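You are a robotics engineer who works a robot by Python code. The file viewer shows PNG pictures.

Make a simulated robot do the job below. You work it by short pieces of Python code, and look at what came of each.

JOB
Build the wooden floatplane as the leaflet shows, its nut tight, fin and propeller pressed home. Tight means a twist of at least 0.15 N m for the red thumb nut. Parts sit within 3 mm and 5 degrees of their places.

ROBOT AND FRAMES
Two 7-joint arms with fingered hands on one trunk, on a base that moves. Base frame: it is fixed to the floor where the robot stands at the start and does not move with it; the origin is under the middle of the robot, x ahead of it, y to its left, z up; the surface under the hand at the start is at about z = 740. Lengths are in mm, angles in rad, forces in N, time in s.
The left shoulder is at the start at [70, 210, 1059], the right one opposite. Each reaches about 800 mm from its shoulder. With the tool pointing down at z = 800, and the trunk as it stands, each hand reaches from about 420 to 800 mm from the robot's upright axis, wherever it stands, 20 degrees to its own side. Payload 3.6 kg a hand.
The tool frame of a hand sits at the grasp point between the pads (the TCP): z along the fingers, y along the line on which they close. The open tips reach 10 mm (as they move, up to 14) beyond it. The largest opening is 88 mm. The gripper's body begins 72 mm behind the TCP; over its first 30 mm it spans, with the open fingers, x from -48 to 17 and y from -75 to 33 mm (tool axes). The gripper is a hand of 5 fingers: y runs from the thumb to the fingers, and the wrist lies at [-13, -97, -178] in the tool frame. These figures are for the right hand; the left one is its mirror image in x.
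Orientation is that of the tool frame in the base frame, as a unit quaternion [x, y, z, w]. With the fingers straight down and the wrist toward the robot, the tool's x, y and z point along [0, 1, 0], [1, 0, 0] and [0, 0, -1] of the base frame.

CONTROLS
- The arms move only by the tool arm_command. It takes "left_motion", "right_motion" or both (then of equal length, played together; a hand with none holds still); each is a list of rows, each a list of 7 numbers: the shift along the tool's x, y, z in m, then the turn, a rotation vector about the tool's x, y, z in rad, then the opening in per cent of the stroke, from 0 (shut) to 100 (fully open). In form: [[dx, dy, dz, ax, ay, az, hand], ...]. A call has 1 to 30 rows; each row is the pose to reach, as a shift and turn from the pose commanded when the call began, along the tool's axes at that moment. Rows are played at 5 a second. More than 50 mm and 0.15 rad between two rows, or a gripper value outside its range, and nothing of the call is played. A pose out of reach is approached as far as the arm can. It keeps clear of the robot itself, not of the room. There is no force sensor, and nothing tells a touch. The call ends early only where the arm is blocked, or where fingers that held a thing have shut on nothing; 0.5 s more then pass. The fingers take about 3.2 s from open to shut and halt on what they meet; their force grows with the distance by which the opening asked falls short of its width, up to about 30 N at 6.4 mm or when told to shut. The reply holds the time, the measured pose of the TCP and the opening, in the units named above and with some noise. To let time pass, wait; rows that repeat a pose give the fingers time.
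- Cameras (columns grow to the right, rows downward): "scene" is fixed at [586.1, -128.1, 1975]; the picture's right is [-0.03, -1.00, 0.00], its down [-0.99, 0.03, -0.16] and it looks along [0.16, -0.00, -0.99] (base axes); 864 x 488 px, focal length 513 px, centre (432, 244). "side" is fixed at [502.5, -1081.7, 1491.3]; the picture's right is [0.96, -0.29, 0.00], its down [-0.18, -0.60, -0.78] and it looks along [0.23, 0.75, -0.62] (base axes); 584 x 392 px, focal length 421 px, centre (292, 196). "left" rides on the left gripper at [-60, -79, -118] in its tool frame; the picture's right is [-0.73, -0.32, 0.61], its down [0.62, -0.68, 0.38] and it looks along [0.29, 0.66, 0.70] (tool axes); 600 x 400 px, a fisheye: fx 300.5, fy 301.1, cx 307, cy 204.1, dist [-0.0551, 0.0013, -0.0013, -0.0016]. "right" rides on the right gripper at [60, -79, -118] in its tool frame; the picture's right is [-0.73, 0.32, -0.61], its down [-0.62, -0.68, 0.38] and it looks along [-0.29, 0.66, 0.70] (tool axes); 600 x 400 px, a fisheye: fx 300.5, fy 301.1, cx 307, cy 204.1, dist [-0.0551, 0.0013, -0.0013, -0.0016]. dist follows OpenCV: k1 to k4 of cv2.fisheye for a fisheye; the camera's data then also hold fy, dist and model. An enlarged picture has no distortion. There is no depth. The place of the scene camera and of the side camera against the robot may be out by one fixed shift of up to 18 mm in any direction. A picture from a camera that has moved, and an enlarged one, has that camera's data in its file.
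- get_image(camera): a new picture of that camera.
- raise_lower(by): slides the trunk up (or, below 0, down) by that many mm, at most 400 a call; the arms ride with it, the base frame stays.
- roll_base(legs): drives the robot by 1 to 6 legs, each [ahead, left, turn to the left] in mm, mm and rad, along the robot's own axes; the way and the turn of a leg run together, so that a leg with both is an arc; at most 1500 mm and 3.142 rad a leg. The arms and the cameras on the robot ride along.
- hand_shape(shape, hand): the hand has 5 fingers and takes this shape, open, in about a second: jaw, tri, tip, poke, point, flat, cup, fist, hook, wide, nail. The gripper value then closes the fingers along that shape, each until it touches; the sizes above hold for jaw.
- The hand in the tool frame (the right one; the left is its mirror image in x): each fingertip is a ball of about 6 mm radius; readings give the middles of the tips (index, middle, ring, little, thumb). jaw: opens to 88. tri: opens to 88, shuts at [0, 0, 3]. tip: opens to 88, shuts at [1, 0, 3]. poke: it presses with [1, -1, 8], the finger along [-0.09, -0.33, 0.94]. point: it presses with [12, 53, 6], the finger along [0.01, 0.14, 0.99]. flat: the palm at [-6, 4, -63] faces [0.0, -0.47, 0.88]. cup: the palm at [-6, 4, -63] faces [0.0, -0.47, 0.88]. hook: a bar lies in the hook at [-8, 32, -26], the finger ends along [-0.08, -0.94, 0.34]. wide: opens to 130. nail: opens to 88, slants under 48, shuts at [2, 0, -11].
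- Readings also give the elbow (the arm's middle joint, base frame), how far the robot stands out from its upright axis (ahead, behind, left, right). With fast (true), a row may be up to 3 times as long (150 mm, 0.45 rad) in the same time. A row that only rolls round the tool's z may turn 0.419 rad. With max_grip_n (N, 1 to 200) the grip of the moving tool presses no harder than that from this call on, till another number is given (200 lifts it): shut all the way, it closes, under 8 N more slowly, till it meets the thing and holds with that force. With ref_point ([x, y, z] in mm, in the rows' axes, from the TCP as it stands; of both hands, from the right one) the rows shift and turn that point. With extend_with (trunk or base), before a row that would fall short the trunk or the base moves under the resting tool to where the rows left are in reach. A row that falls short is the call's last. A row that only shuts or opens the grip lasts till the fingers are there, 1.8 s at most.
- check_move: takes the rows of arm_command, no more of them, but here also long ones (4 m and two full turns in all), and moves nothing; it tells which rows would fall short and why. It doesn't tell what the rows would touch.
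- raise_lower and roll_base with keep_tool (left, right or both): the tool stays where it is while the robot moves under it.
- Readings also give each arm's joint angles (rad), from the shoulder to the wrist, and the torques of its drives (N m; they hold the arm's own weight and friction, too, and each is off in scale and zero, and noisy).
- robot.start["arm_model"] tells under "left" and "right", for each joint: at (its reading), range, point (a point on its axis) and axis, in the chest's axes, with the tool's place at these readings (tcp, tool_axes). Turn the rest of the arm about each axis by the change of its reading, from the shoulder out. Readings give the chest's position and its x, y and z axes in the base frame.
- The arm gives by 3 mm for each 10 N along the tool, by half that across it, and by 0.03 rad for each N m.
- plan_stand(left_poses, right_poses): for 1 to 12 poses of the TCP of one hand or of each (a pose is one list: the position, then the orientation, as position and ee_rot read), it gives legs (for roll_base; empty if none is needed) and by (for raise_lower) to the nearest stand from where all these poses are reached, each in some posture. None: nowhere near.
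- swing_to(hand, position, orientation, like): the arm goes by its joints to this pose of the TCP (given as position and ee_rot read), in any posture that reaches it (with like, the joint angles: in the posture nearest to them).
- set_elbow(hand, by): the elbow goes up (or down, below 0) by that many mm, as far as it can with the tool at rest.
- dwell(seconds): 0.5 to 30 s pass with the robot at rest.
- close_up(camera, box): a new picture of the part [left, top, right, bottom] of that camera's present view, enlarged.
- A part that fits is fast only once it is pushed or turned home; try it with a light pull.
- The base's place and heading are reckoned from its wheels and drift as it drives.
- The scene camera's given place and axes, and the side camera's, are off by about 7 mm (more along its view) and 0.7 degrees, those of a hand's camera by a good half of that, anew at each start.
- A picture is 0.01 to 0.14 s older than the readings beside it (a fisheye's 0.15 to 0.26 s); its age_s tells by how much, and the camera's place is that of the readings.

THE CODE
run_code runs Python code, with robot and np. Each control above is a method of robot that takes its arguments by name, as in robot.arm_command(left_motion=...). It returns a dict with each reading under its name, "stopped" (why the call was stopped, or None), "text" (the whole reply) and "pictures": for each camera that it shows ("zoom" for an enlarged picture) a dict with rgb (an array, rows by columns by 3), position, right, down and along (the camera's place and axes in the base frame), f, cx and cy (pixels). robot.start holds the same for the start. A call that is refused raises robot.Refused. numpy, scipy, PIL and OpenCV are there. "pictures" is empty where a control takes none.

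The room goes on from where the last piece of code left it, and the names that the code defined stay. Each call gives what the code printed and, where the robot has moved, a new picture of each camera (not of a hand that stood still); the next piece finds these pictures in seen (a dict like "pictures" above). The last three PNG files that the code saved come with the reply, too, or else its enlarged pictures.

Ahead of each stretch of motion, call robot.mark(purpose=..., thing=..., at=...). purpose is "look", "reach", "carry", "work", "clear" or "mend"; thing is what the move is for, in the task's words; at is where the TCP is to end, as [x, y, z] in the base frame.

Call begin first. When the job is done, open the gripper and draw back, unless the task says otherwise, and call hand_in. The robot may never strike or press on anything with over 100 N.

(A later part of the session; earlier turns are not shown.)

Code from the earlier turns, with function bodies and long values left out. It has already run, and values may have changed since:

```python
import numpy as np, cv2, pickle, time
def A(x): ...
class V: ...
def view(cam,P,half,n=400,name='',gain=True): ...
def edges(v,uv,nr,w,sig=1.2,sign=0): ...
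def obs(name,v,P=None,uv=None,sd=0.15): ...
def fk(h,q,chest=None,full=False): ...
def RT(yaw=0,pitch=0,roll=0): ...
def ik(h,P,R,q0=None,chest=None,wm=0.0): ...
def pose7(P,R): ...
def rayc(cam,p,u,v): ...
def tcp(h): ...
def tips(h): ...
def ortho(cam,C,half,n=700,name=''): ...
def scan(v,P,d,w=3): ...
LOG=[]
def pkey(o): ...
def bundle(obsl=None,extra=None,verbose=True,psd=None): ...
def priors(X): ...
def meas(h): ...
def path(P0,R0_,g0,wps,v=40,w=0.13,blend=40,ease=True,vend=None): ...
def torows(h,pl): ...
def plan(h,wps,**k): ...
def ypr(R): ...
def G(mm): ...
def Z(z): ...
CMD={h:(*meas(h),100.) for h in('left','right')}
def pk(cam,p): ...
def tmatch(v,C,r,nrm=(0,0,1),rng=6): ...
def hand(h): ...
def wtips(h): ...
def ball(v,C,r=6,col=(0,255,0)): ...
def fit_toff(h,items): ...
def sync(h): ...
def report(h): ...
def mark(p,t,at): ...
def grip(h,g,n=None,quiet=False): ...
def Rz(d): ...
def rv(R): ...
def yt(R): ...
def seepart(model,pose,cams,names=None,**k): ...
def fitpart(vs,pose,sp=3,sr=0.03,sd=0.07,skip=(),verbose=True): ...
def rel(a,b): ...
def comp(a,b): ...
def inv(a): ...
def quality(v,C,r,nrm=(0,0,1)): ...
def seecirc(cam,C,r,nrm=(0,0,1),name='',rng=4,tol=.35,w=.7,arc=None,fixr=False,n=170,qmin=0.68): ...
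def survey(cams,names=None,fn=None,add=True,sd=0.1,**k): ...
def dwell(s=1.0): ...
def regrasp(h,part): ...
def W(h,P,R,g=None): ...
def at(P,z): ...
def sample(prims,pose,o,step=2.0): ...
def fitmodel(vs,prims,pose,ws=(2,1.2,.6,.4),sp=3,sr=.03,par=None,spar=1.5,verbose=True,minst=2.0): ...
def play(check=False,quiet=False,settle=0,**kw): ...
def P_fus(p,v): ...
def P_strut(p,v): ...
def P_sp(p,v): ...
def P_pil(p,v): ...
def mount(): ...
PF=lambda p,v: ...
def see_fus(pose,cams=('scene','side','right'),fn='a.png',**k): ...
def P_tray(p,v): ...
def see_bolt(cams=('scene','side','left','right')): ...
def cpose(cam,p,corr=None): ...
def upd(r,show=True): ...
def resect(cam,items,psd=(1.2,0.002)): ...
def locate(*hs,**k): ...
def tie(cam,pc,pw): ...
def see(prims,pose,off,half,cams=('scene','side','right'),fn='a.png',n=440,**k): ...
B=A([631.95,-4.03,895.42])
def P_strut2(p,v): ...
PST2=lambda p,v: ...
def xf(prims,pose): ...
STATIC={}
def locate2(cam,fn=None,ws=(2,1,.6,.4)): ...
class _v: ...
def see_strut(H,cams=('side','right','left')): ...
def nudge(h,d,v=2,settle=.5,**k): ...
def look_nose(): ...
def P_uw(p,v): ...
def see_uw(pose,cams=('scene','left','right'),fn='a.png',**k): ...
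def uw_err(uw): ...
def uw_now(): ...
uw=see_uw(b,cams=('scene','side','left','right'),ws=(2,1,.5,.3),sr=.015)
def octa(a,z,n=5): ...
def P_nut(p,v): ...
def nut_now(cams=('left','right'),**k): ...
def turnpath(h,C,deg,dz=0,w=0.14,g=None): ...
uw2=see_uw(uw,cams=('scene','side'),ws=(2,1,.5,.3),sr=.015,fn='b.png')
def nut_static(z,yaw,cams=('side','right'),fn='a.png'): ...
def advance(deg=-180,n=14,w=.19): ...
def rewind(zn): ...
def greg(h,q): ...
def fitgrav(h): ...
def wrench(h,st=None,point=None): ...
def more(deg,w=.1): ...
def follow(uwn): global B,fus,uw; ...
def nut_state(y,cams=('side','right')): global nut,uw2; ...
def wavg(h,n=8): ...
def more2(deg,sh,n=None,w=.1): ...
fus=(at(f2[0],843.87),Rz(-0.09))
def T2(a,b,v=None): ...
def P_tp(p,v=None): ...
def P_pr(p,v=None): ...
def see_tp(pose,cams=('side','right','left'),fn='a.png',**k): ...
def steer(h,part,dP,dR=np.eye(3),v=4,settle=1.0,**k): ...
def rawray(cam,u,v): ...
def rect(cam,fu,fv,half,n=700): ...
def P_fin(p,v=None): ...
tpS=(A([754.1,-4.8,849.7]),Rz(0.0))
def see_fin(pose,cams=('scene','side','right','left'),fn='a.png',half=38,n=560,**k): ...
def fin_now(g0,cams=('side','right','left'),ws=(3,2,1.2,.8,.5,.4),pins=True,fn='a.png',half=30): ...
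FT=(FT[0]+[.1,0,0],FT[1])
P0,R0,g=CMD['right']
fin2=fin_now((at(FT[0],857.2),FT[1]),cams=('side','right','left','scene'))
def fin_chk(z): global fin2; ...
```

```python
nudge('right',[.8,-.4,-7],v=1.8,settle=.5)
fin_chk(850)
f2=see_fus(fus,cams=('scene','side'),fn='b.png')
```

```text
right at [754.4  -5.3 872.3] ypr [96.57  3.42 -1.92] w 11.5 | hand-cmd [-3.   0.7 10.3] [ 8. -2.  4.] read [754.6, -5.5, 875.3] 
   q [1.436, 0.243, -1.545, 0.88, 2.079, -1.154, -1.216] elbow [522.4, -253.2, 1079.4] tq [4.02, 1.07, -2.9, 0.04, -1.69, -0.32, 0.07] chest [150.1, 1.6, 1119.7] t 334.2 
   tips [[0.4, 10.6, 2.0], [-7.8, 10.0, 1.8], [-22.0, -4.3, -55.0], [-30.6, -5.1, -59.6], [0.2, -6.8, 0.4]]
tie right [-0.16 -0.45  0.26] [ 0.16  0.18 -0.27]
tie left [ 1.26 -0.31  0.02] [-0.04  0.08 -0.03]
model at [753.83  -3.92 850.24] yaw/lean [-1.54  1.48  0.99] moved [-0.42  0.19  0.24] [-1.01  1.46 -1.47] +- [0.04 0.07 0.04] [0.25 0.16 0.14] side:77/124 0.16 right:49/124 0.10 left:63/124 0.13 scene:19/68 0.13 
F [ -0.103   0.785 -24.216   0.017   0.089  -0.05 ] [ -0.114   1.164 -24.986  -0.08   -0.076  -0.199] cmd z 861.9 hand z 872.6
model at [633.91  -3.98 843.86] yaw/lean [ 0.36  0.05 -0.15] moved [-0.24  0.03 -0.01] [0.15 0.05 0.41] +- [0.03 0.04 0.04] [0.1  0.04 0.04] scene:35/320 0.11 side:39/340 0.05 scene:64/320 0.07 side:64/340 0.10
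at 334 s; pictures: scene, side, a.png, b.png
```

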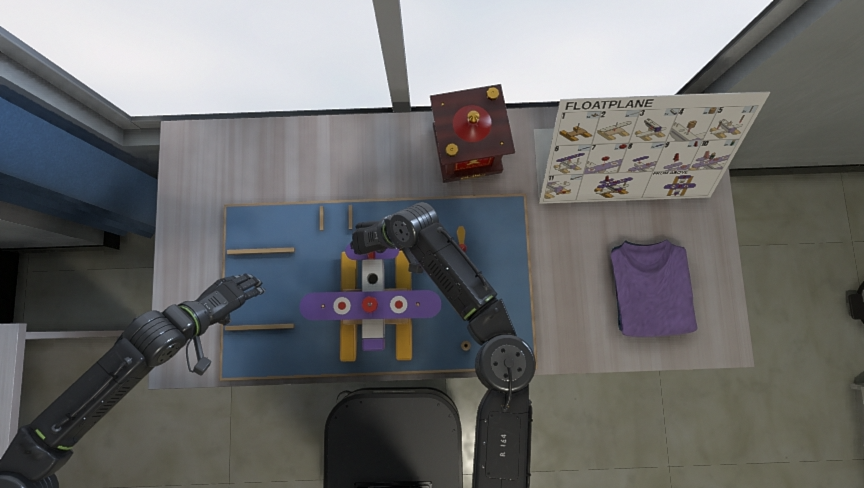

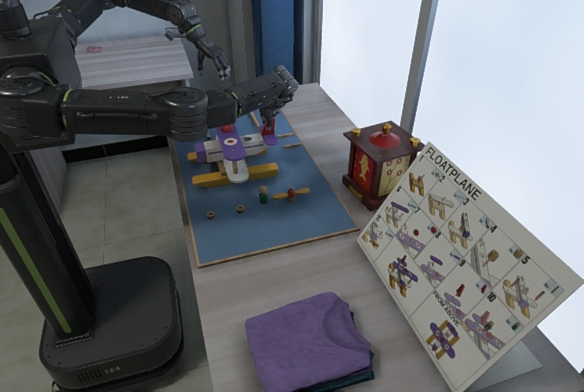

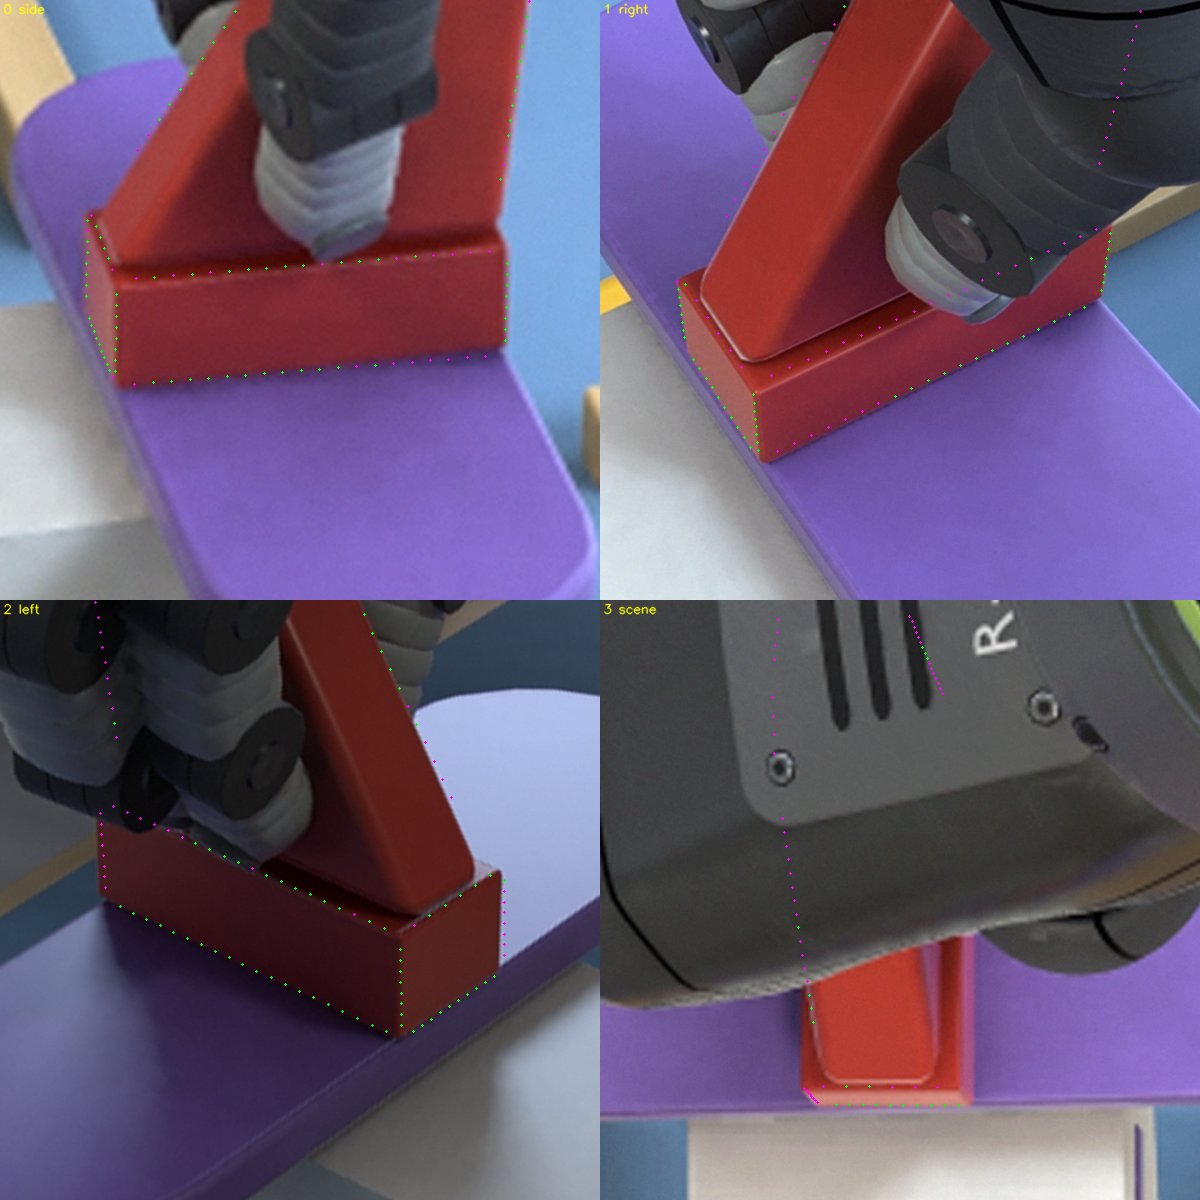

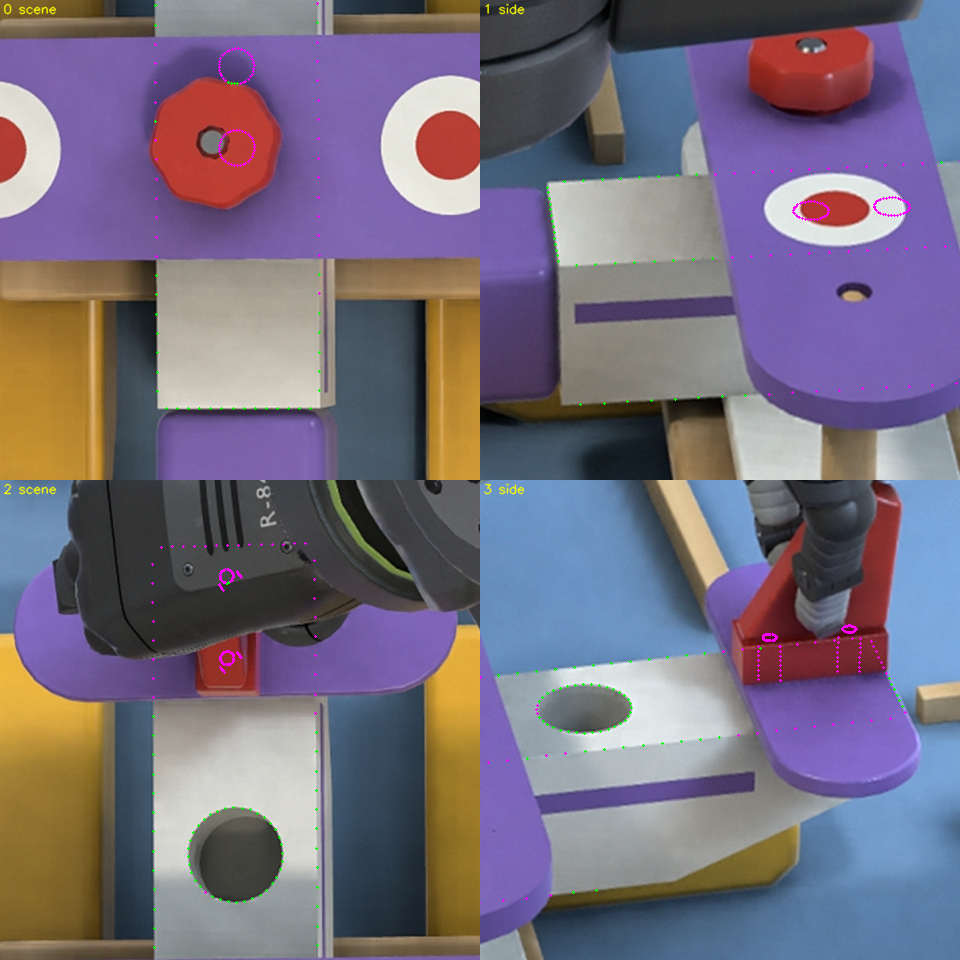

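```python
nudge('right',[-1.4,.2,875.6-CMD['right'][0][2]],v=2.5,settle=.6)
fin_chk(850.3)
f2=see_fus(f2,cams=('scene','side'),fn='b.png')
```

```text
right at [754.1  -6.3 876. ] ypr [96.51  3.4  -1.32] w 10.7 | hand-cmd [-1.8 -0.6  0.4] [0. 3. 3.] read [754.0, -5.4, 878.1] 
   q [1.466, 0.258, -1.588, 0.916, 2.11, -1.138, -1.196] elbow [523.0, -259.4, 1087.6] tq [17.27, 0.1, 5.53, 0.38, 0.71, 0.14, 0.11] chest [154.7, 2.0, 1118.3] t 336.4 
   tips [[2.4, 11.7, 2.6], [-8.6, 10.1, 1.6], [-22.0, -4.3, -55.0], [-30.6, -5.1, -59.6], [1.2, -7.3, 0.5]]
tie right [-0.07  0.83 -0.39] [ 0.05  0.19 -0.11]
tie left [1.86 0.87 0.29] [-0.07  0.1   0.07]
model at [753.34  -4.   851.15] yaw/lean [-3.35  0.11  0.44] moved [-0.9   0.11  0.85] [-0.44  0.1  -3.3 ] +- [0.04 0.06 0.04] [0.23 0.14 0.14] side:80/124 0.17 right:77/124 0.12 left:49/124 0.13 scene:17/68 0.16 
F [-2.094 -0.921  1.625 -0.11  -0.084 -0.149] [-0.479  0.249  0.45   0.046  0.101  0.093] cmd z 875.6 hand z 875.5
model at [633.68  -4.18 843.8 ] yaw/lean [-0.06 -0.02 -0.13] moved [-0.23 -0.2  -0.05] [-0.02 -0.08 -0.42] +- [0.03 0.04 0.04] [0.1  0.04 0.04] scene:39/320 0.11 side:39/340 0.07 scene:53/320 0.06 side:65/340 0.10
at 336 s; pictures: scene, right, side, a.png, b.png
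```

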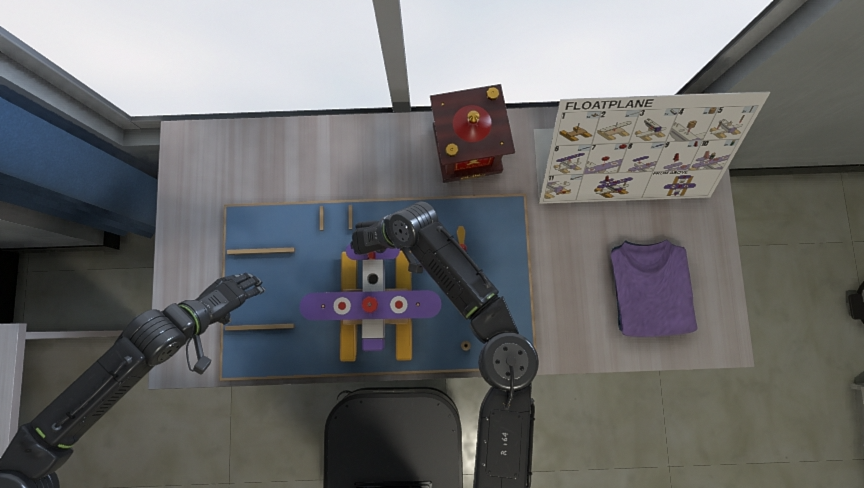

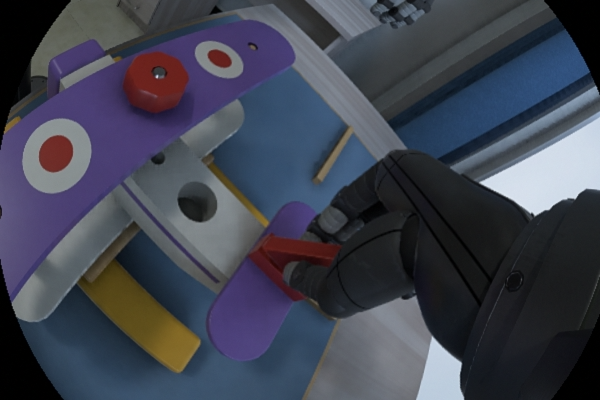

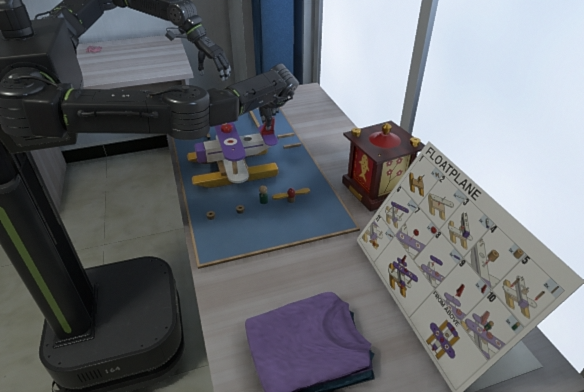

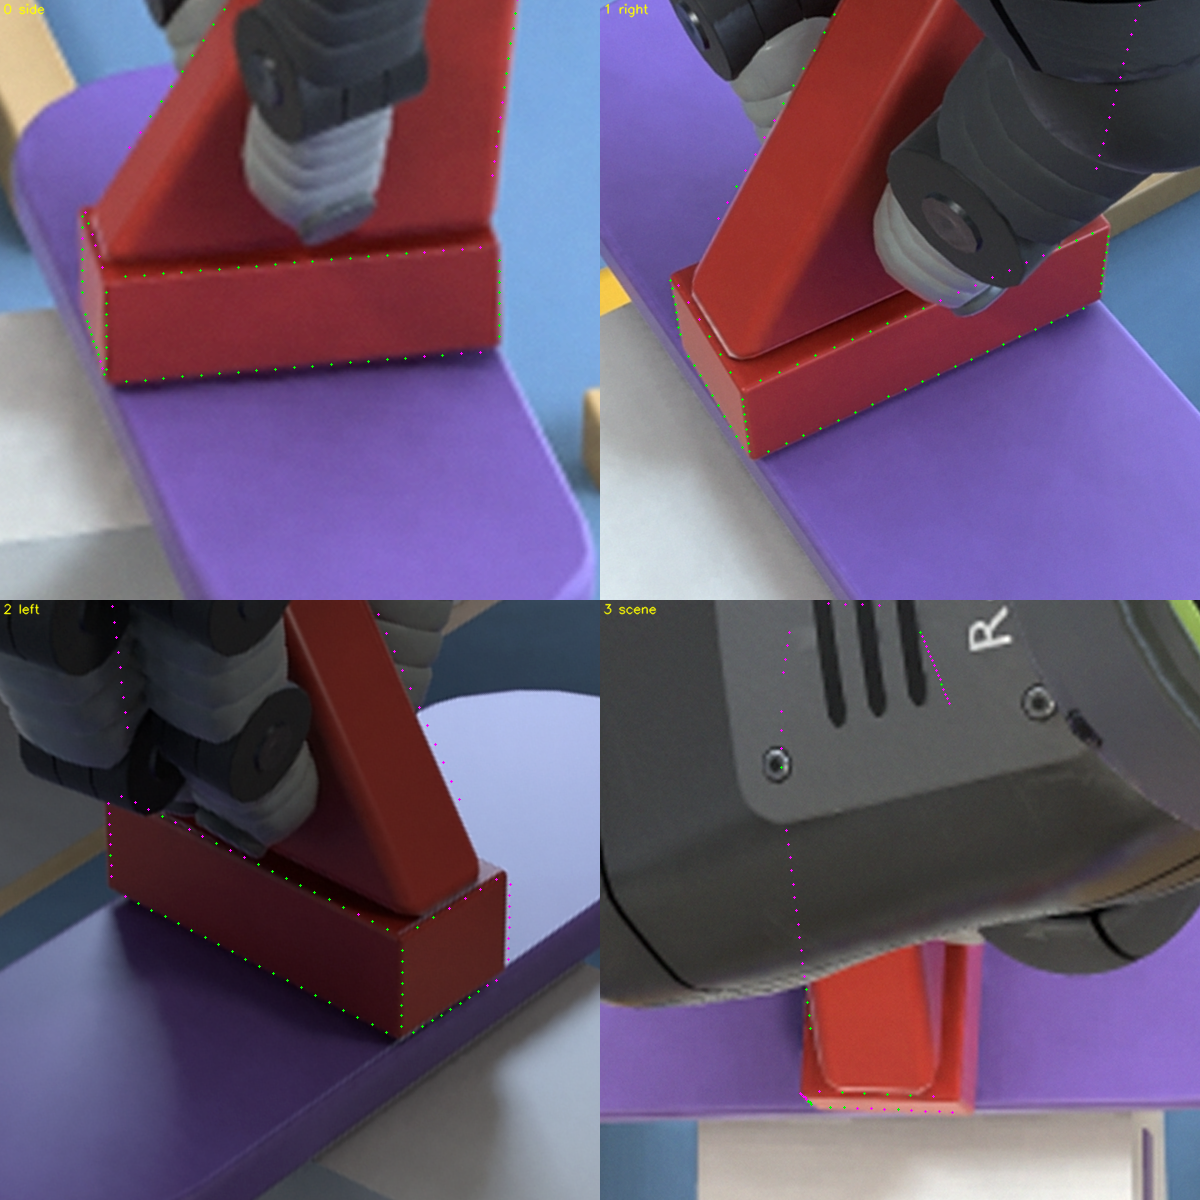

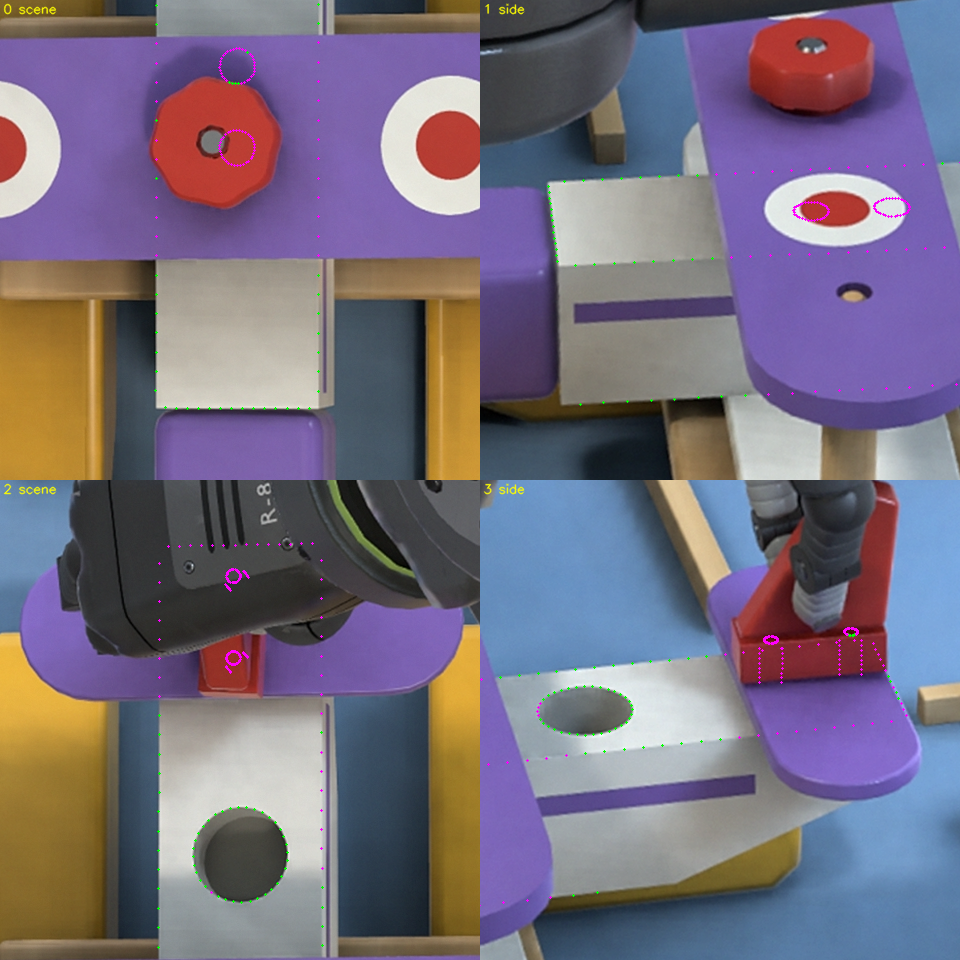

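```python
nudge('right',[.4,0,2.5],v=1.3,settle=.5,max_grip_n=20)
locate2('right'); locate2('left')
fin2=fin_now((fin2[0]+[.2,0,1.8],fin2[1]),cams=('side','right','left','scene'),pins=False)
print('F',wrench('right',LOG[-2]['st'])[0],wrench('right')[0])
f2=see_fus(f2,cams=('scene','side'),fn='b.png')
```

```text
right at [755.   -7.3 877.2] ypr [96.41  3.45 -1.28] w 11.6 | hand-cmd [-1.3 -1.5 -0.9] [-1.  3.  1.] read [755.1, -8.2, 881.1] 
   q [1.47, 0.258, -1.585, 0.913, 2.11, -1.143, -1.196] elbow [520.9, -260.3, 1086.5] tq [17.1, 0.18, 5.53, 0.27, 0.58, 0.14, 0.1] chest [154.7, 2.1, 1118.3] t 337.9 
   tips [[6.1, 11.0, 3.0], [-7.8, 9.8, 1.6], [-22.0, -4.3, -55.0], [-30.6, -5.1, -59.6], [2.0, -9.2, 1.5]]
tie right [0.   1.24 0.6 ] [0.01 0.12 0.03]
tie left [1.56 0.82 0.36] [-0.08  0.12  0.09]
model at [753.14  -5.24 852.85] yaw/lean [-0.73 -0.04 -1.04] moved [-0.4  -1.23 -0.11] [ 1.48 -0.17  2.63] +- [0.04 0.05 0.03] [0.19 0.14 0.15] side:81/124 0.15 right:78/124 0.14 left:73/124 0.11 scene:41/124 0.22 
F [-1.777 -0.686  1.129  0.039 -0.014 -0.033] [-0.227  0.065  0.293 -0.011  0.091  0.091]
model at [633.53  -4.35 843.79] yaw/lean [-0.36  0.04 -0.13] moved [-0.14 -0.16 -0.01] [-0.01  0.06 -0.3 ] +- [0.03 0.04 0.04] [0.1  0.04 0.03] scene:34/320 0.10 side:39/340 0.05 scene:59/320 0.06 side:67/340 0.11
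at 338 s; pictures: scene, side, a.png, b.png
```

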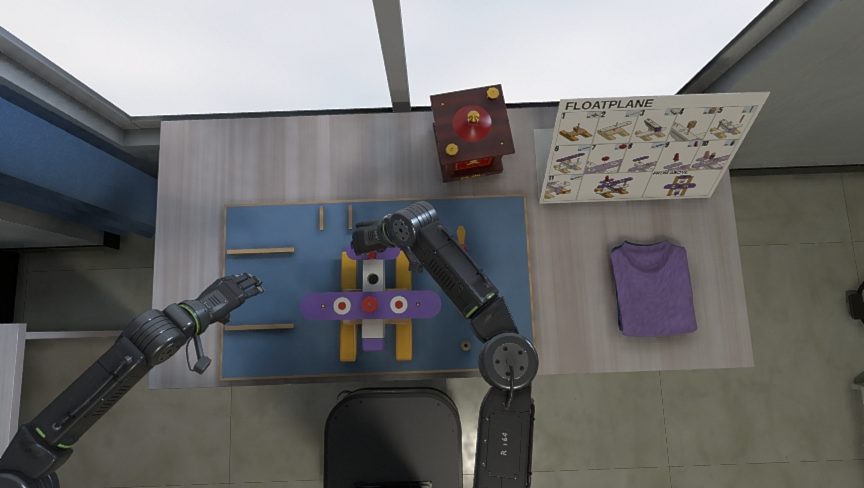

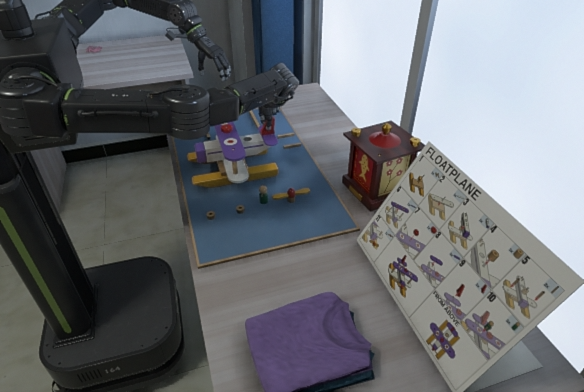

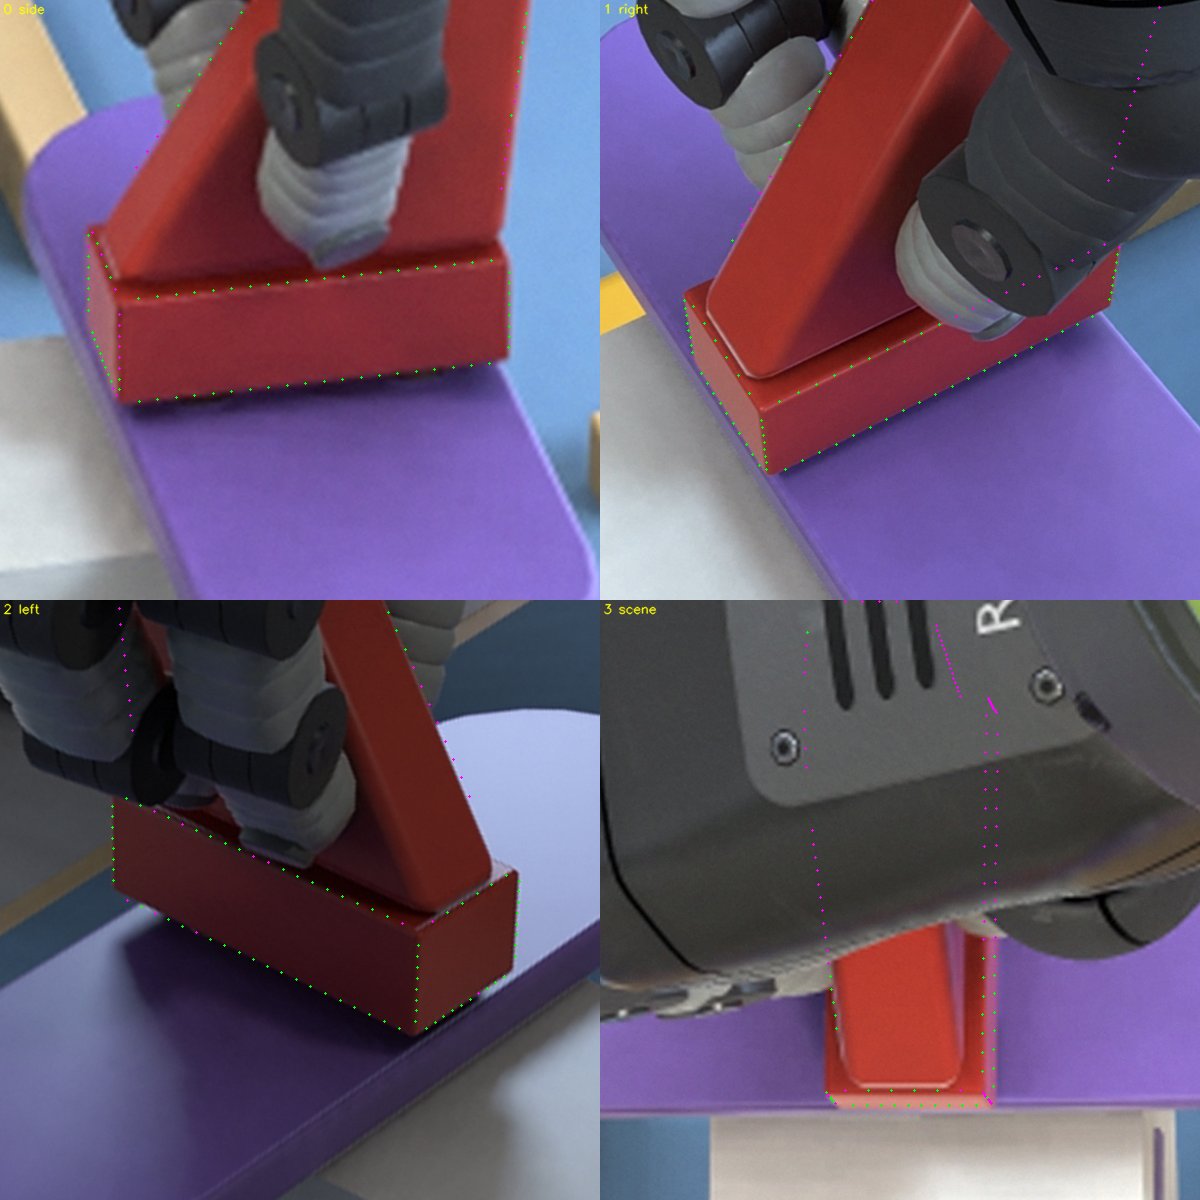

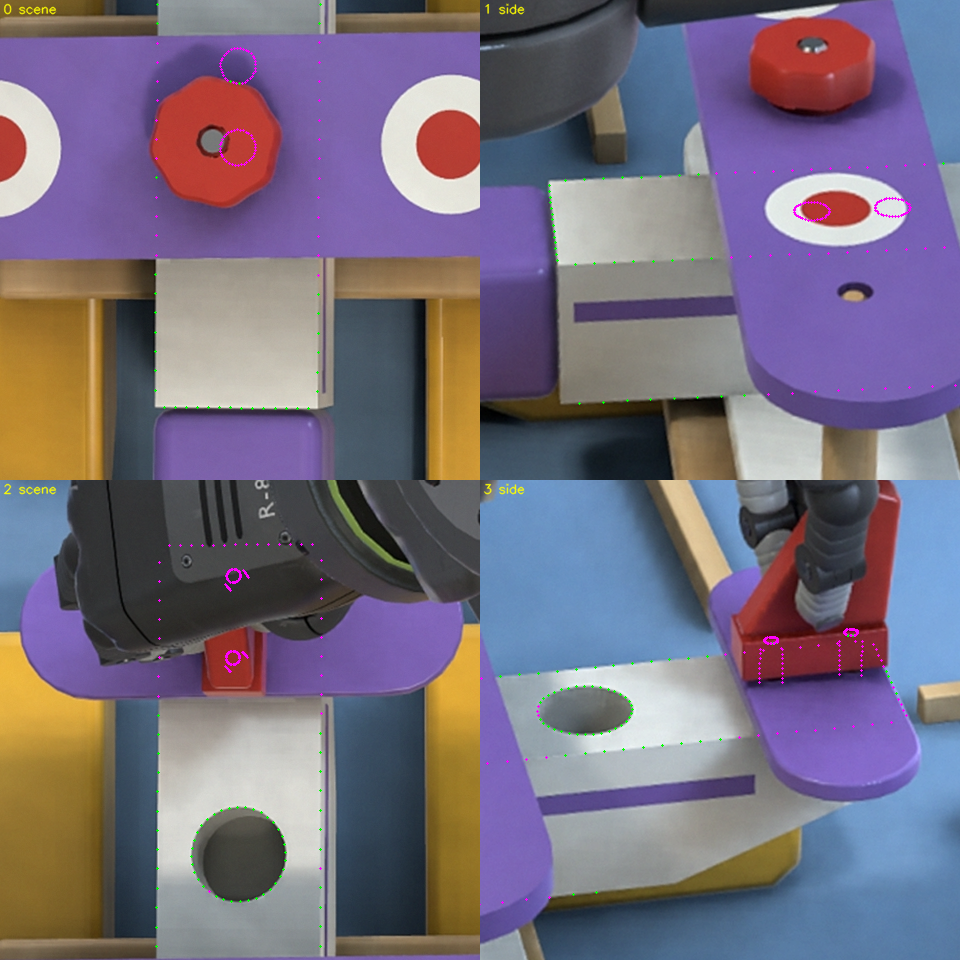

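```python
mark('mend','fin',W('right',FT[0],FT[1])[0])
play(right=plan('right',[(CMD['right'][0]+[.3,.2,18],None,None)],v=5),settle=1.0)
def plane_now():
    global fus,uw,B,FT,tpS,uw2
    f=see_fus(fus,cams=('scene','side'),fn='b.png'); fus=(at(f[0],843.87),Rz(yt(f[1])[0])); STATIC['fus']=(STATIC['fus'][0],fus)
    uw2=see_uw(uw,cams=('scene','side'),ws=(3,2,1,.5,.3),sr=.03,fn='c.png'); uw=(at(uw2[0],880.0),Rz(yt(uw2[1])[0])); STATIC['uw']=(STATIC['uw'][0],uw)
    FT=comp(fus,(A([120.1,0,6.0]),np.eye(3)))
    vs=[view(c,tpS[0],66,600) for c in('scene','side')]
    t=fitmodel(vs,lambda p,v:STATIC['tpS'][0],tpS,ws=(2,1.2,.6,.4),sr=.02); tpS=t; STATIC['tpS']=(STATIC['tpS'][0],tpS)
fus=f2; plane_now()
locate2('right'); locate2('left')
fin2=fin_now((fin2[0]+[.3,.2,18],fin2[1]),cams=('side','right','left','scene'))
print(FT[0],yt(FT[1]))
```

```text
right at [756.2  -4.7 895.2] ypr [96.41  3.31 -1.28] w 10.9 | hand-cmd [-0.4  0.9 -0.9] [1. 5. 1.] read [755.8, -4.2, 897.8] 
   q [1.496, 0.257, -1.571, 0.92, 2.108, -1.168, -1.173] elbow [521.7, -257.7, 1097.5] tq [17.38, 0.76, 5.53, 0.2, 0.56, 0.3, 0.08] chest [154.6, 2.1, 1118.3] t 340.3 
   tips [[6.3, 11.9, 3.3], [-7.8, 9.8, 1.6], [-22.0, -4.3, -55.0], [-30.6, -5.1, -59.6], [3.0, -7.7, 2.0]]
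model at [633.59  -4.33 843.88] yaw/lean [-0.31  0.04 -0.14] moved [0.06 0.01 0.09] [0.01 0.01 0.05] +- [0.03 0.04 0.05] [0.1  0.03 0.03] scene:35/320 0.13 side:39/340 0.08 scene:62/320 0.07 side:105/340 0.10 
model at [632.43  -3.98 879.86] yaw/lean [ 0.32 -0.17 -0.06] moved [-0.33 -0.29 -0.29] [ 0.01 -0.34  0.18] +- [0.01 0.03 0.03] [0.02 0.15 0.01] scene:146/352 0.12 side:165/352 0.12 scene:146/352 0.09 side:104/352 0.08 
model at [753.44  -5.73 849.24] yaw/lean [ 0.75 -0.52 -0.16] moved [-0.66 -0.93 -0.46] [ 0.16 -0.52  0.75] +- [0.04 0.08 0.09] [0.07 0.26 0.07] scene:48/108 0.14 side:64/108 0.14 
tie right [-1.29  0.06  0.18] [-0.02 -0.04  0.05]
tie left [ 0.78  0.62 -0.02] [-0.08  0.    0.11]
model at [751.69  -3.16 870.53] yaw/lean [-5.03  1.53 -1.45] moved [-1.74  1.88 -0.32] [ 0.35  1.66 -4.31] +- [0.03 0.05 0.03] [0.21 0.15 0.13] side:76/124 0.13 right:71/124 0.13 left:73/124 0.15 scene:28/68 0.13 
[753.69  -4.98 849.87] [-0.31  0.    0.  ]
at 340 s; pictures: scene, right, side, b.png, c.png, a.png
```

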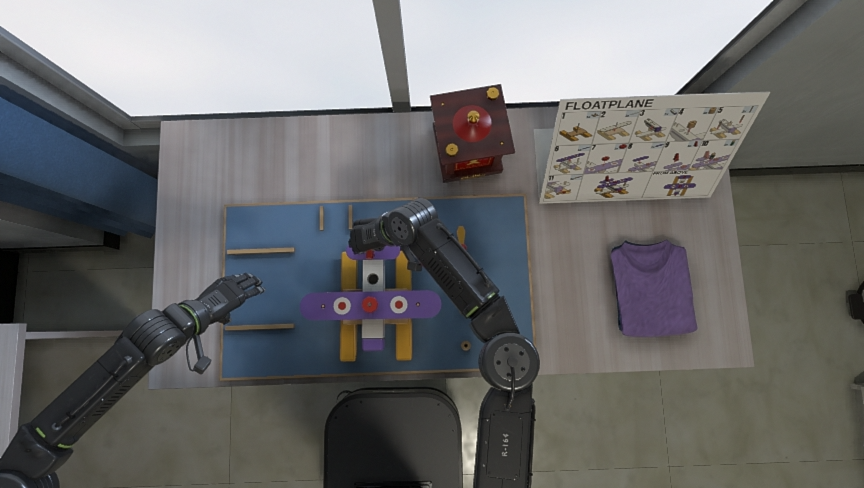

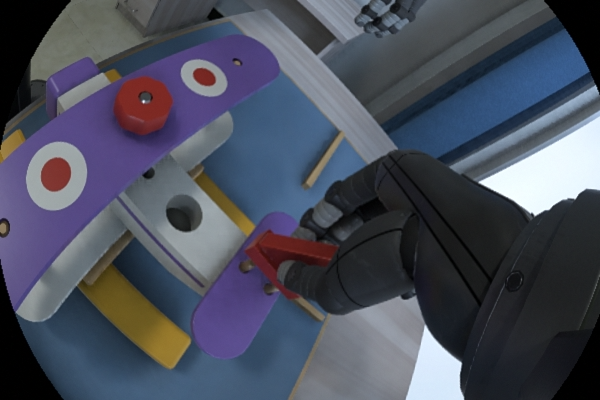

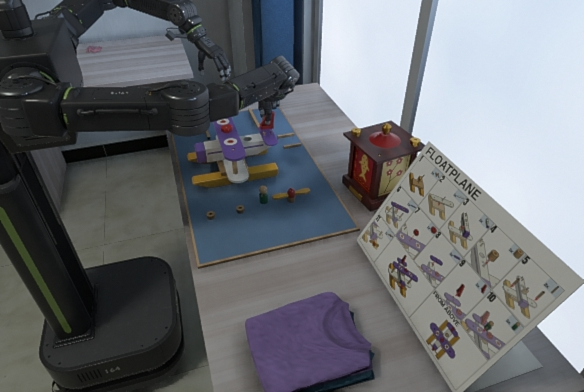

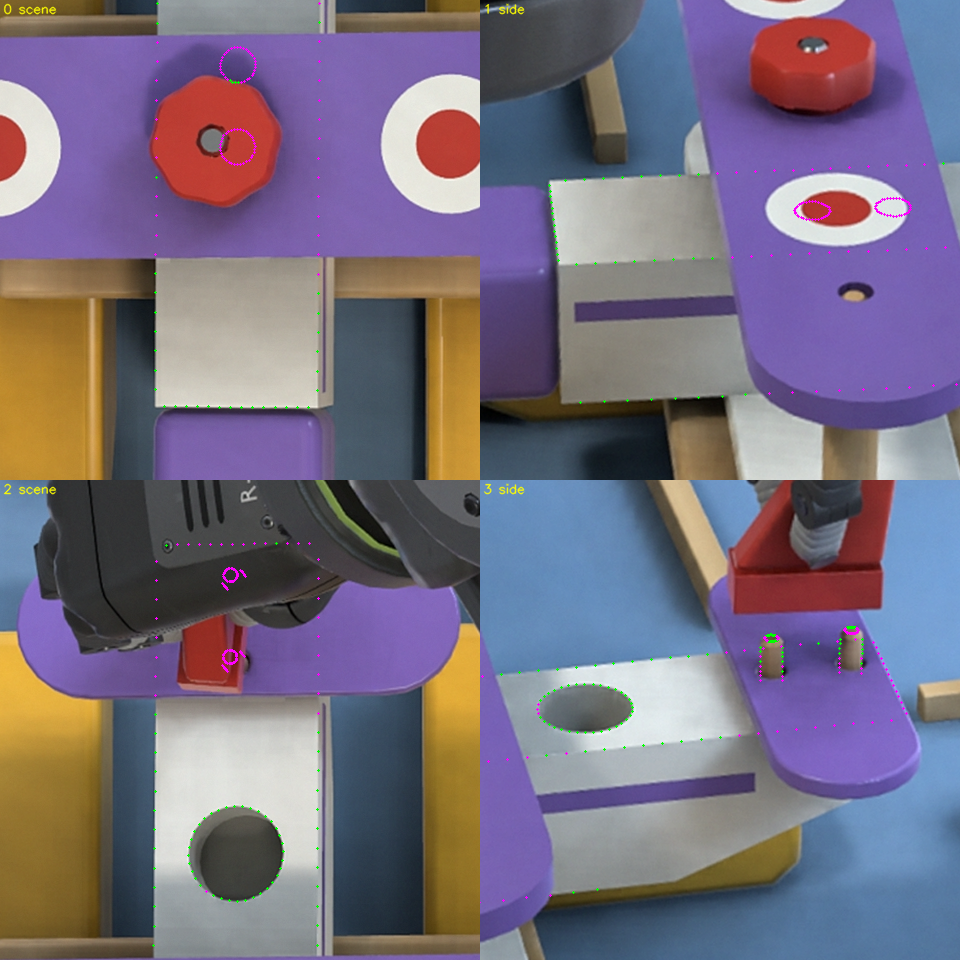

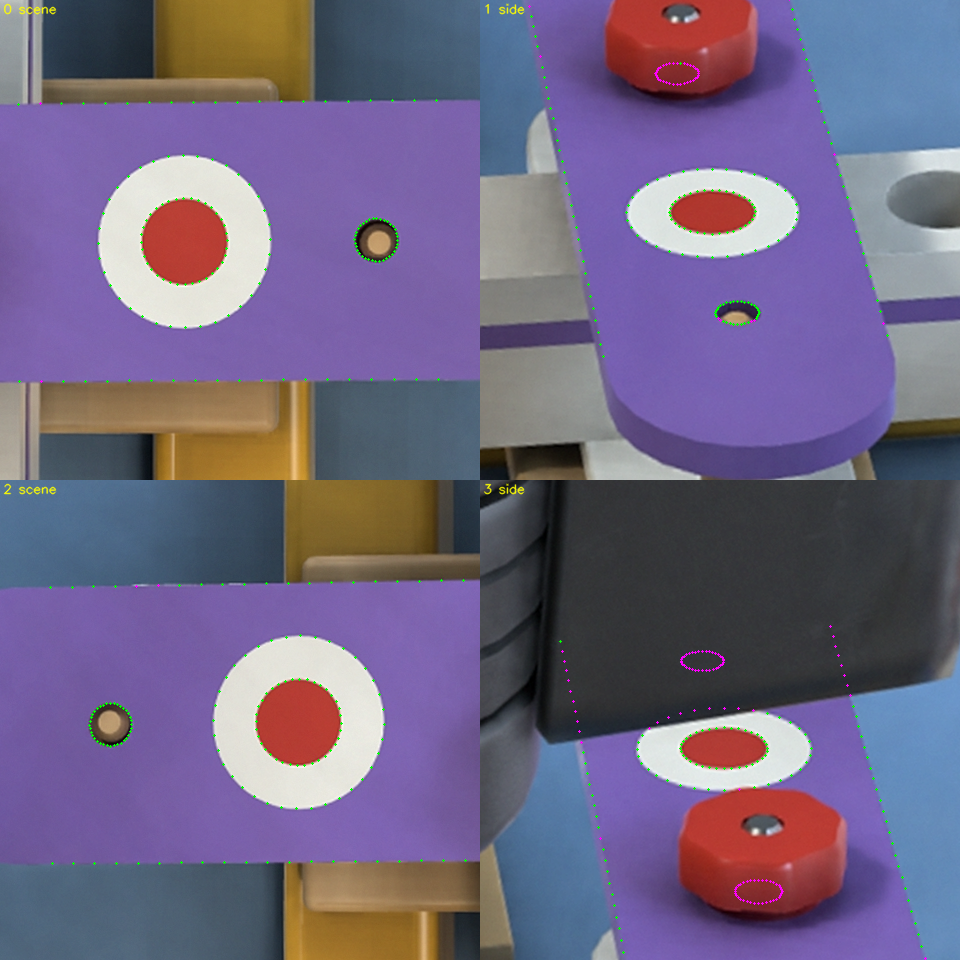

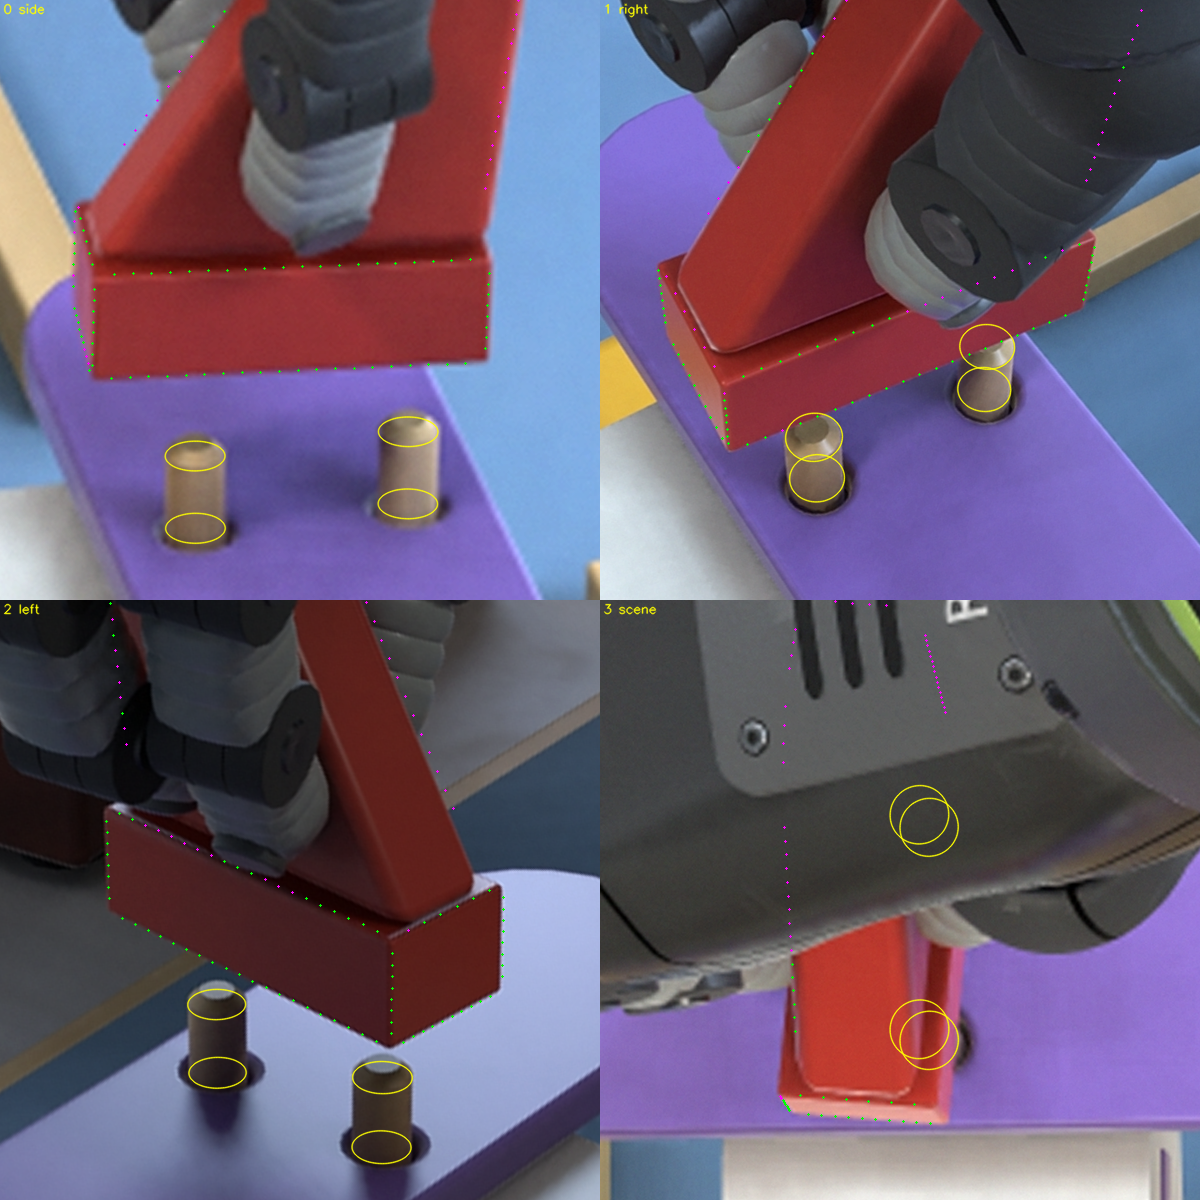

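```python
d=FT[0]-fin2[0]
steer('right',fin2,[d[0]*.9,d[1]*.7,862.2-fin2[0][2]],FT[1]@fin2[1].T,v=3)
locate2('right'); locate2('left')
fin2=fin_now((at(FT[0],861.4),FT[1]),cams=('side','right','left','scene'))
print(FT[0],wrench('right')[0])
```

```text
right at [756.9  -8.4 887.9] ypr [101.1    5.79  -1.  ] w 10.9 | hand-cmd [-0.9 -2.4  0.1] [-0.  3.  0.] read [756.2, -7.0, 890.5] 
   q [1.485, 0.229, -1.566, 0.871, 2.094, -1.211, -1.269] elbow [524.8, -247.5, 1091.6] tq [17.43, 0.91, 5.3, 0.37, 0.5, 0.26, 0.12] chest [154.6, 2.1, 1118.3] t 342.8 
   tips [[6.3, 11.9, 3.3], [-7.0, 10.2, 3.0], [-22.0, -4.3, -55.0], [-30.6, -5.1, -59.6], [3.1, -8.4, 1.2]]
tie right [-0.68  1.89  0.25] [0.05 0.02 0.11]
tie left [ 0.79  0.63 -0.02] [-0.08  0.    0.11]
model at [753.13  -5.97 863.31] yaw/lean [0.6  1.06 1.23] moved [-0.56 -0.99  1.91] [-1.22  1.07  0.92] +- [0.04 0.05 0.04] [0.18 0.18 0.16] side:75/124 0.12 right:69/124 0.11 left:66/124 0.17 scene:22/68 0.17 
[753.69  -4.98 849.87] [-0.078 -0.194  0.258  0.016 -0.006 -0.014]
at 343 s; pictures: scene, right, side, a.png
```

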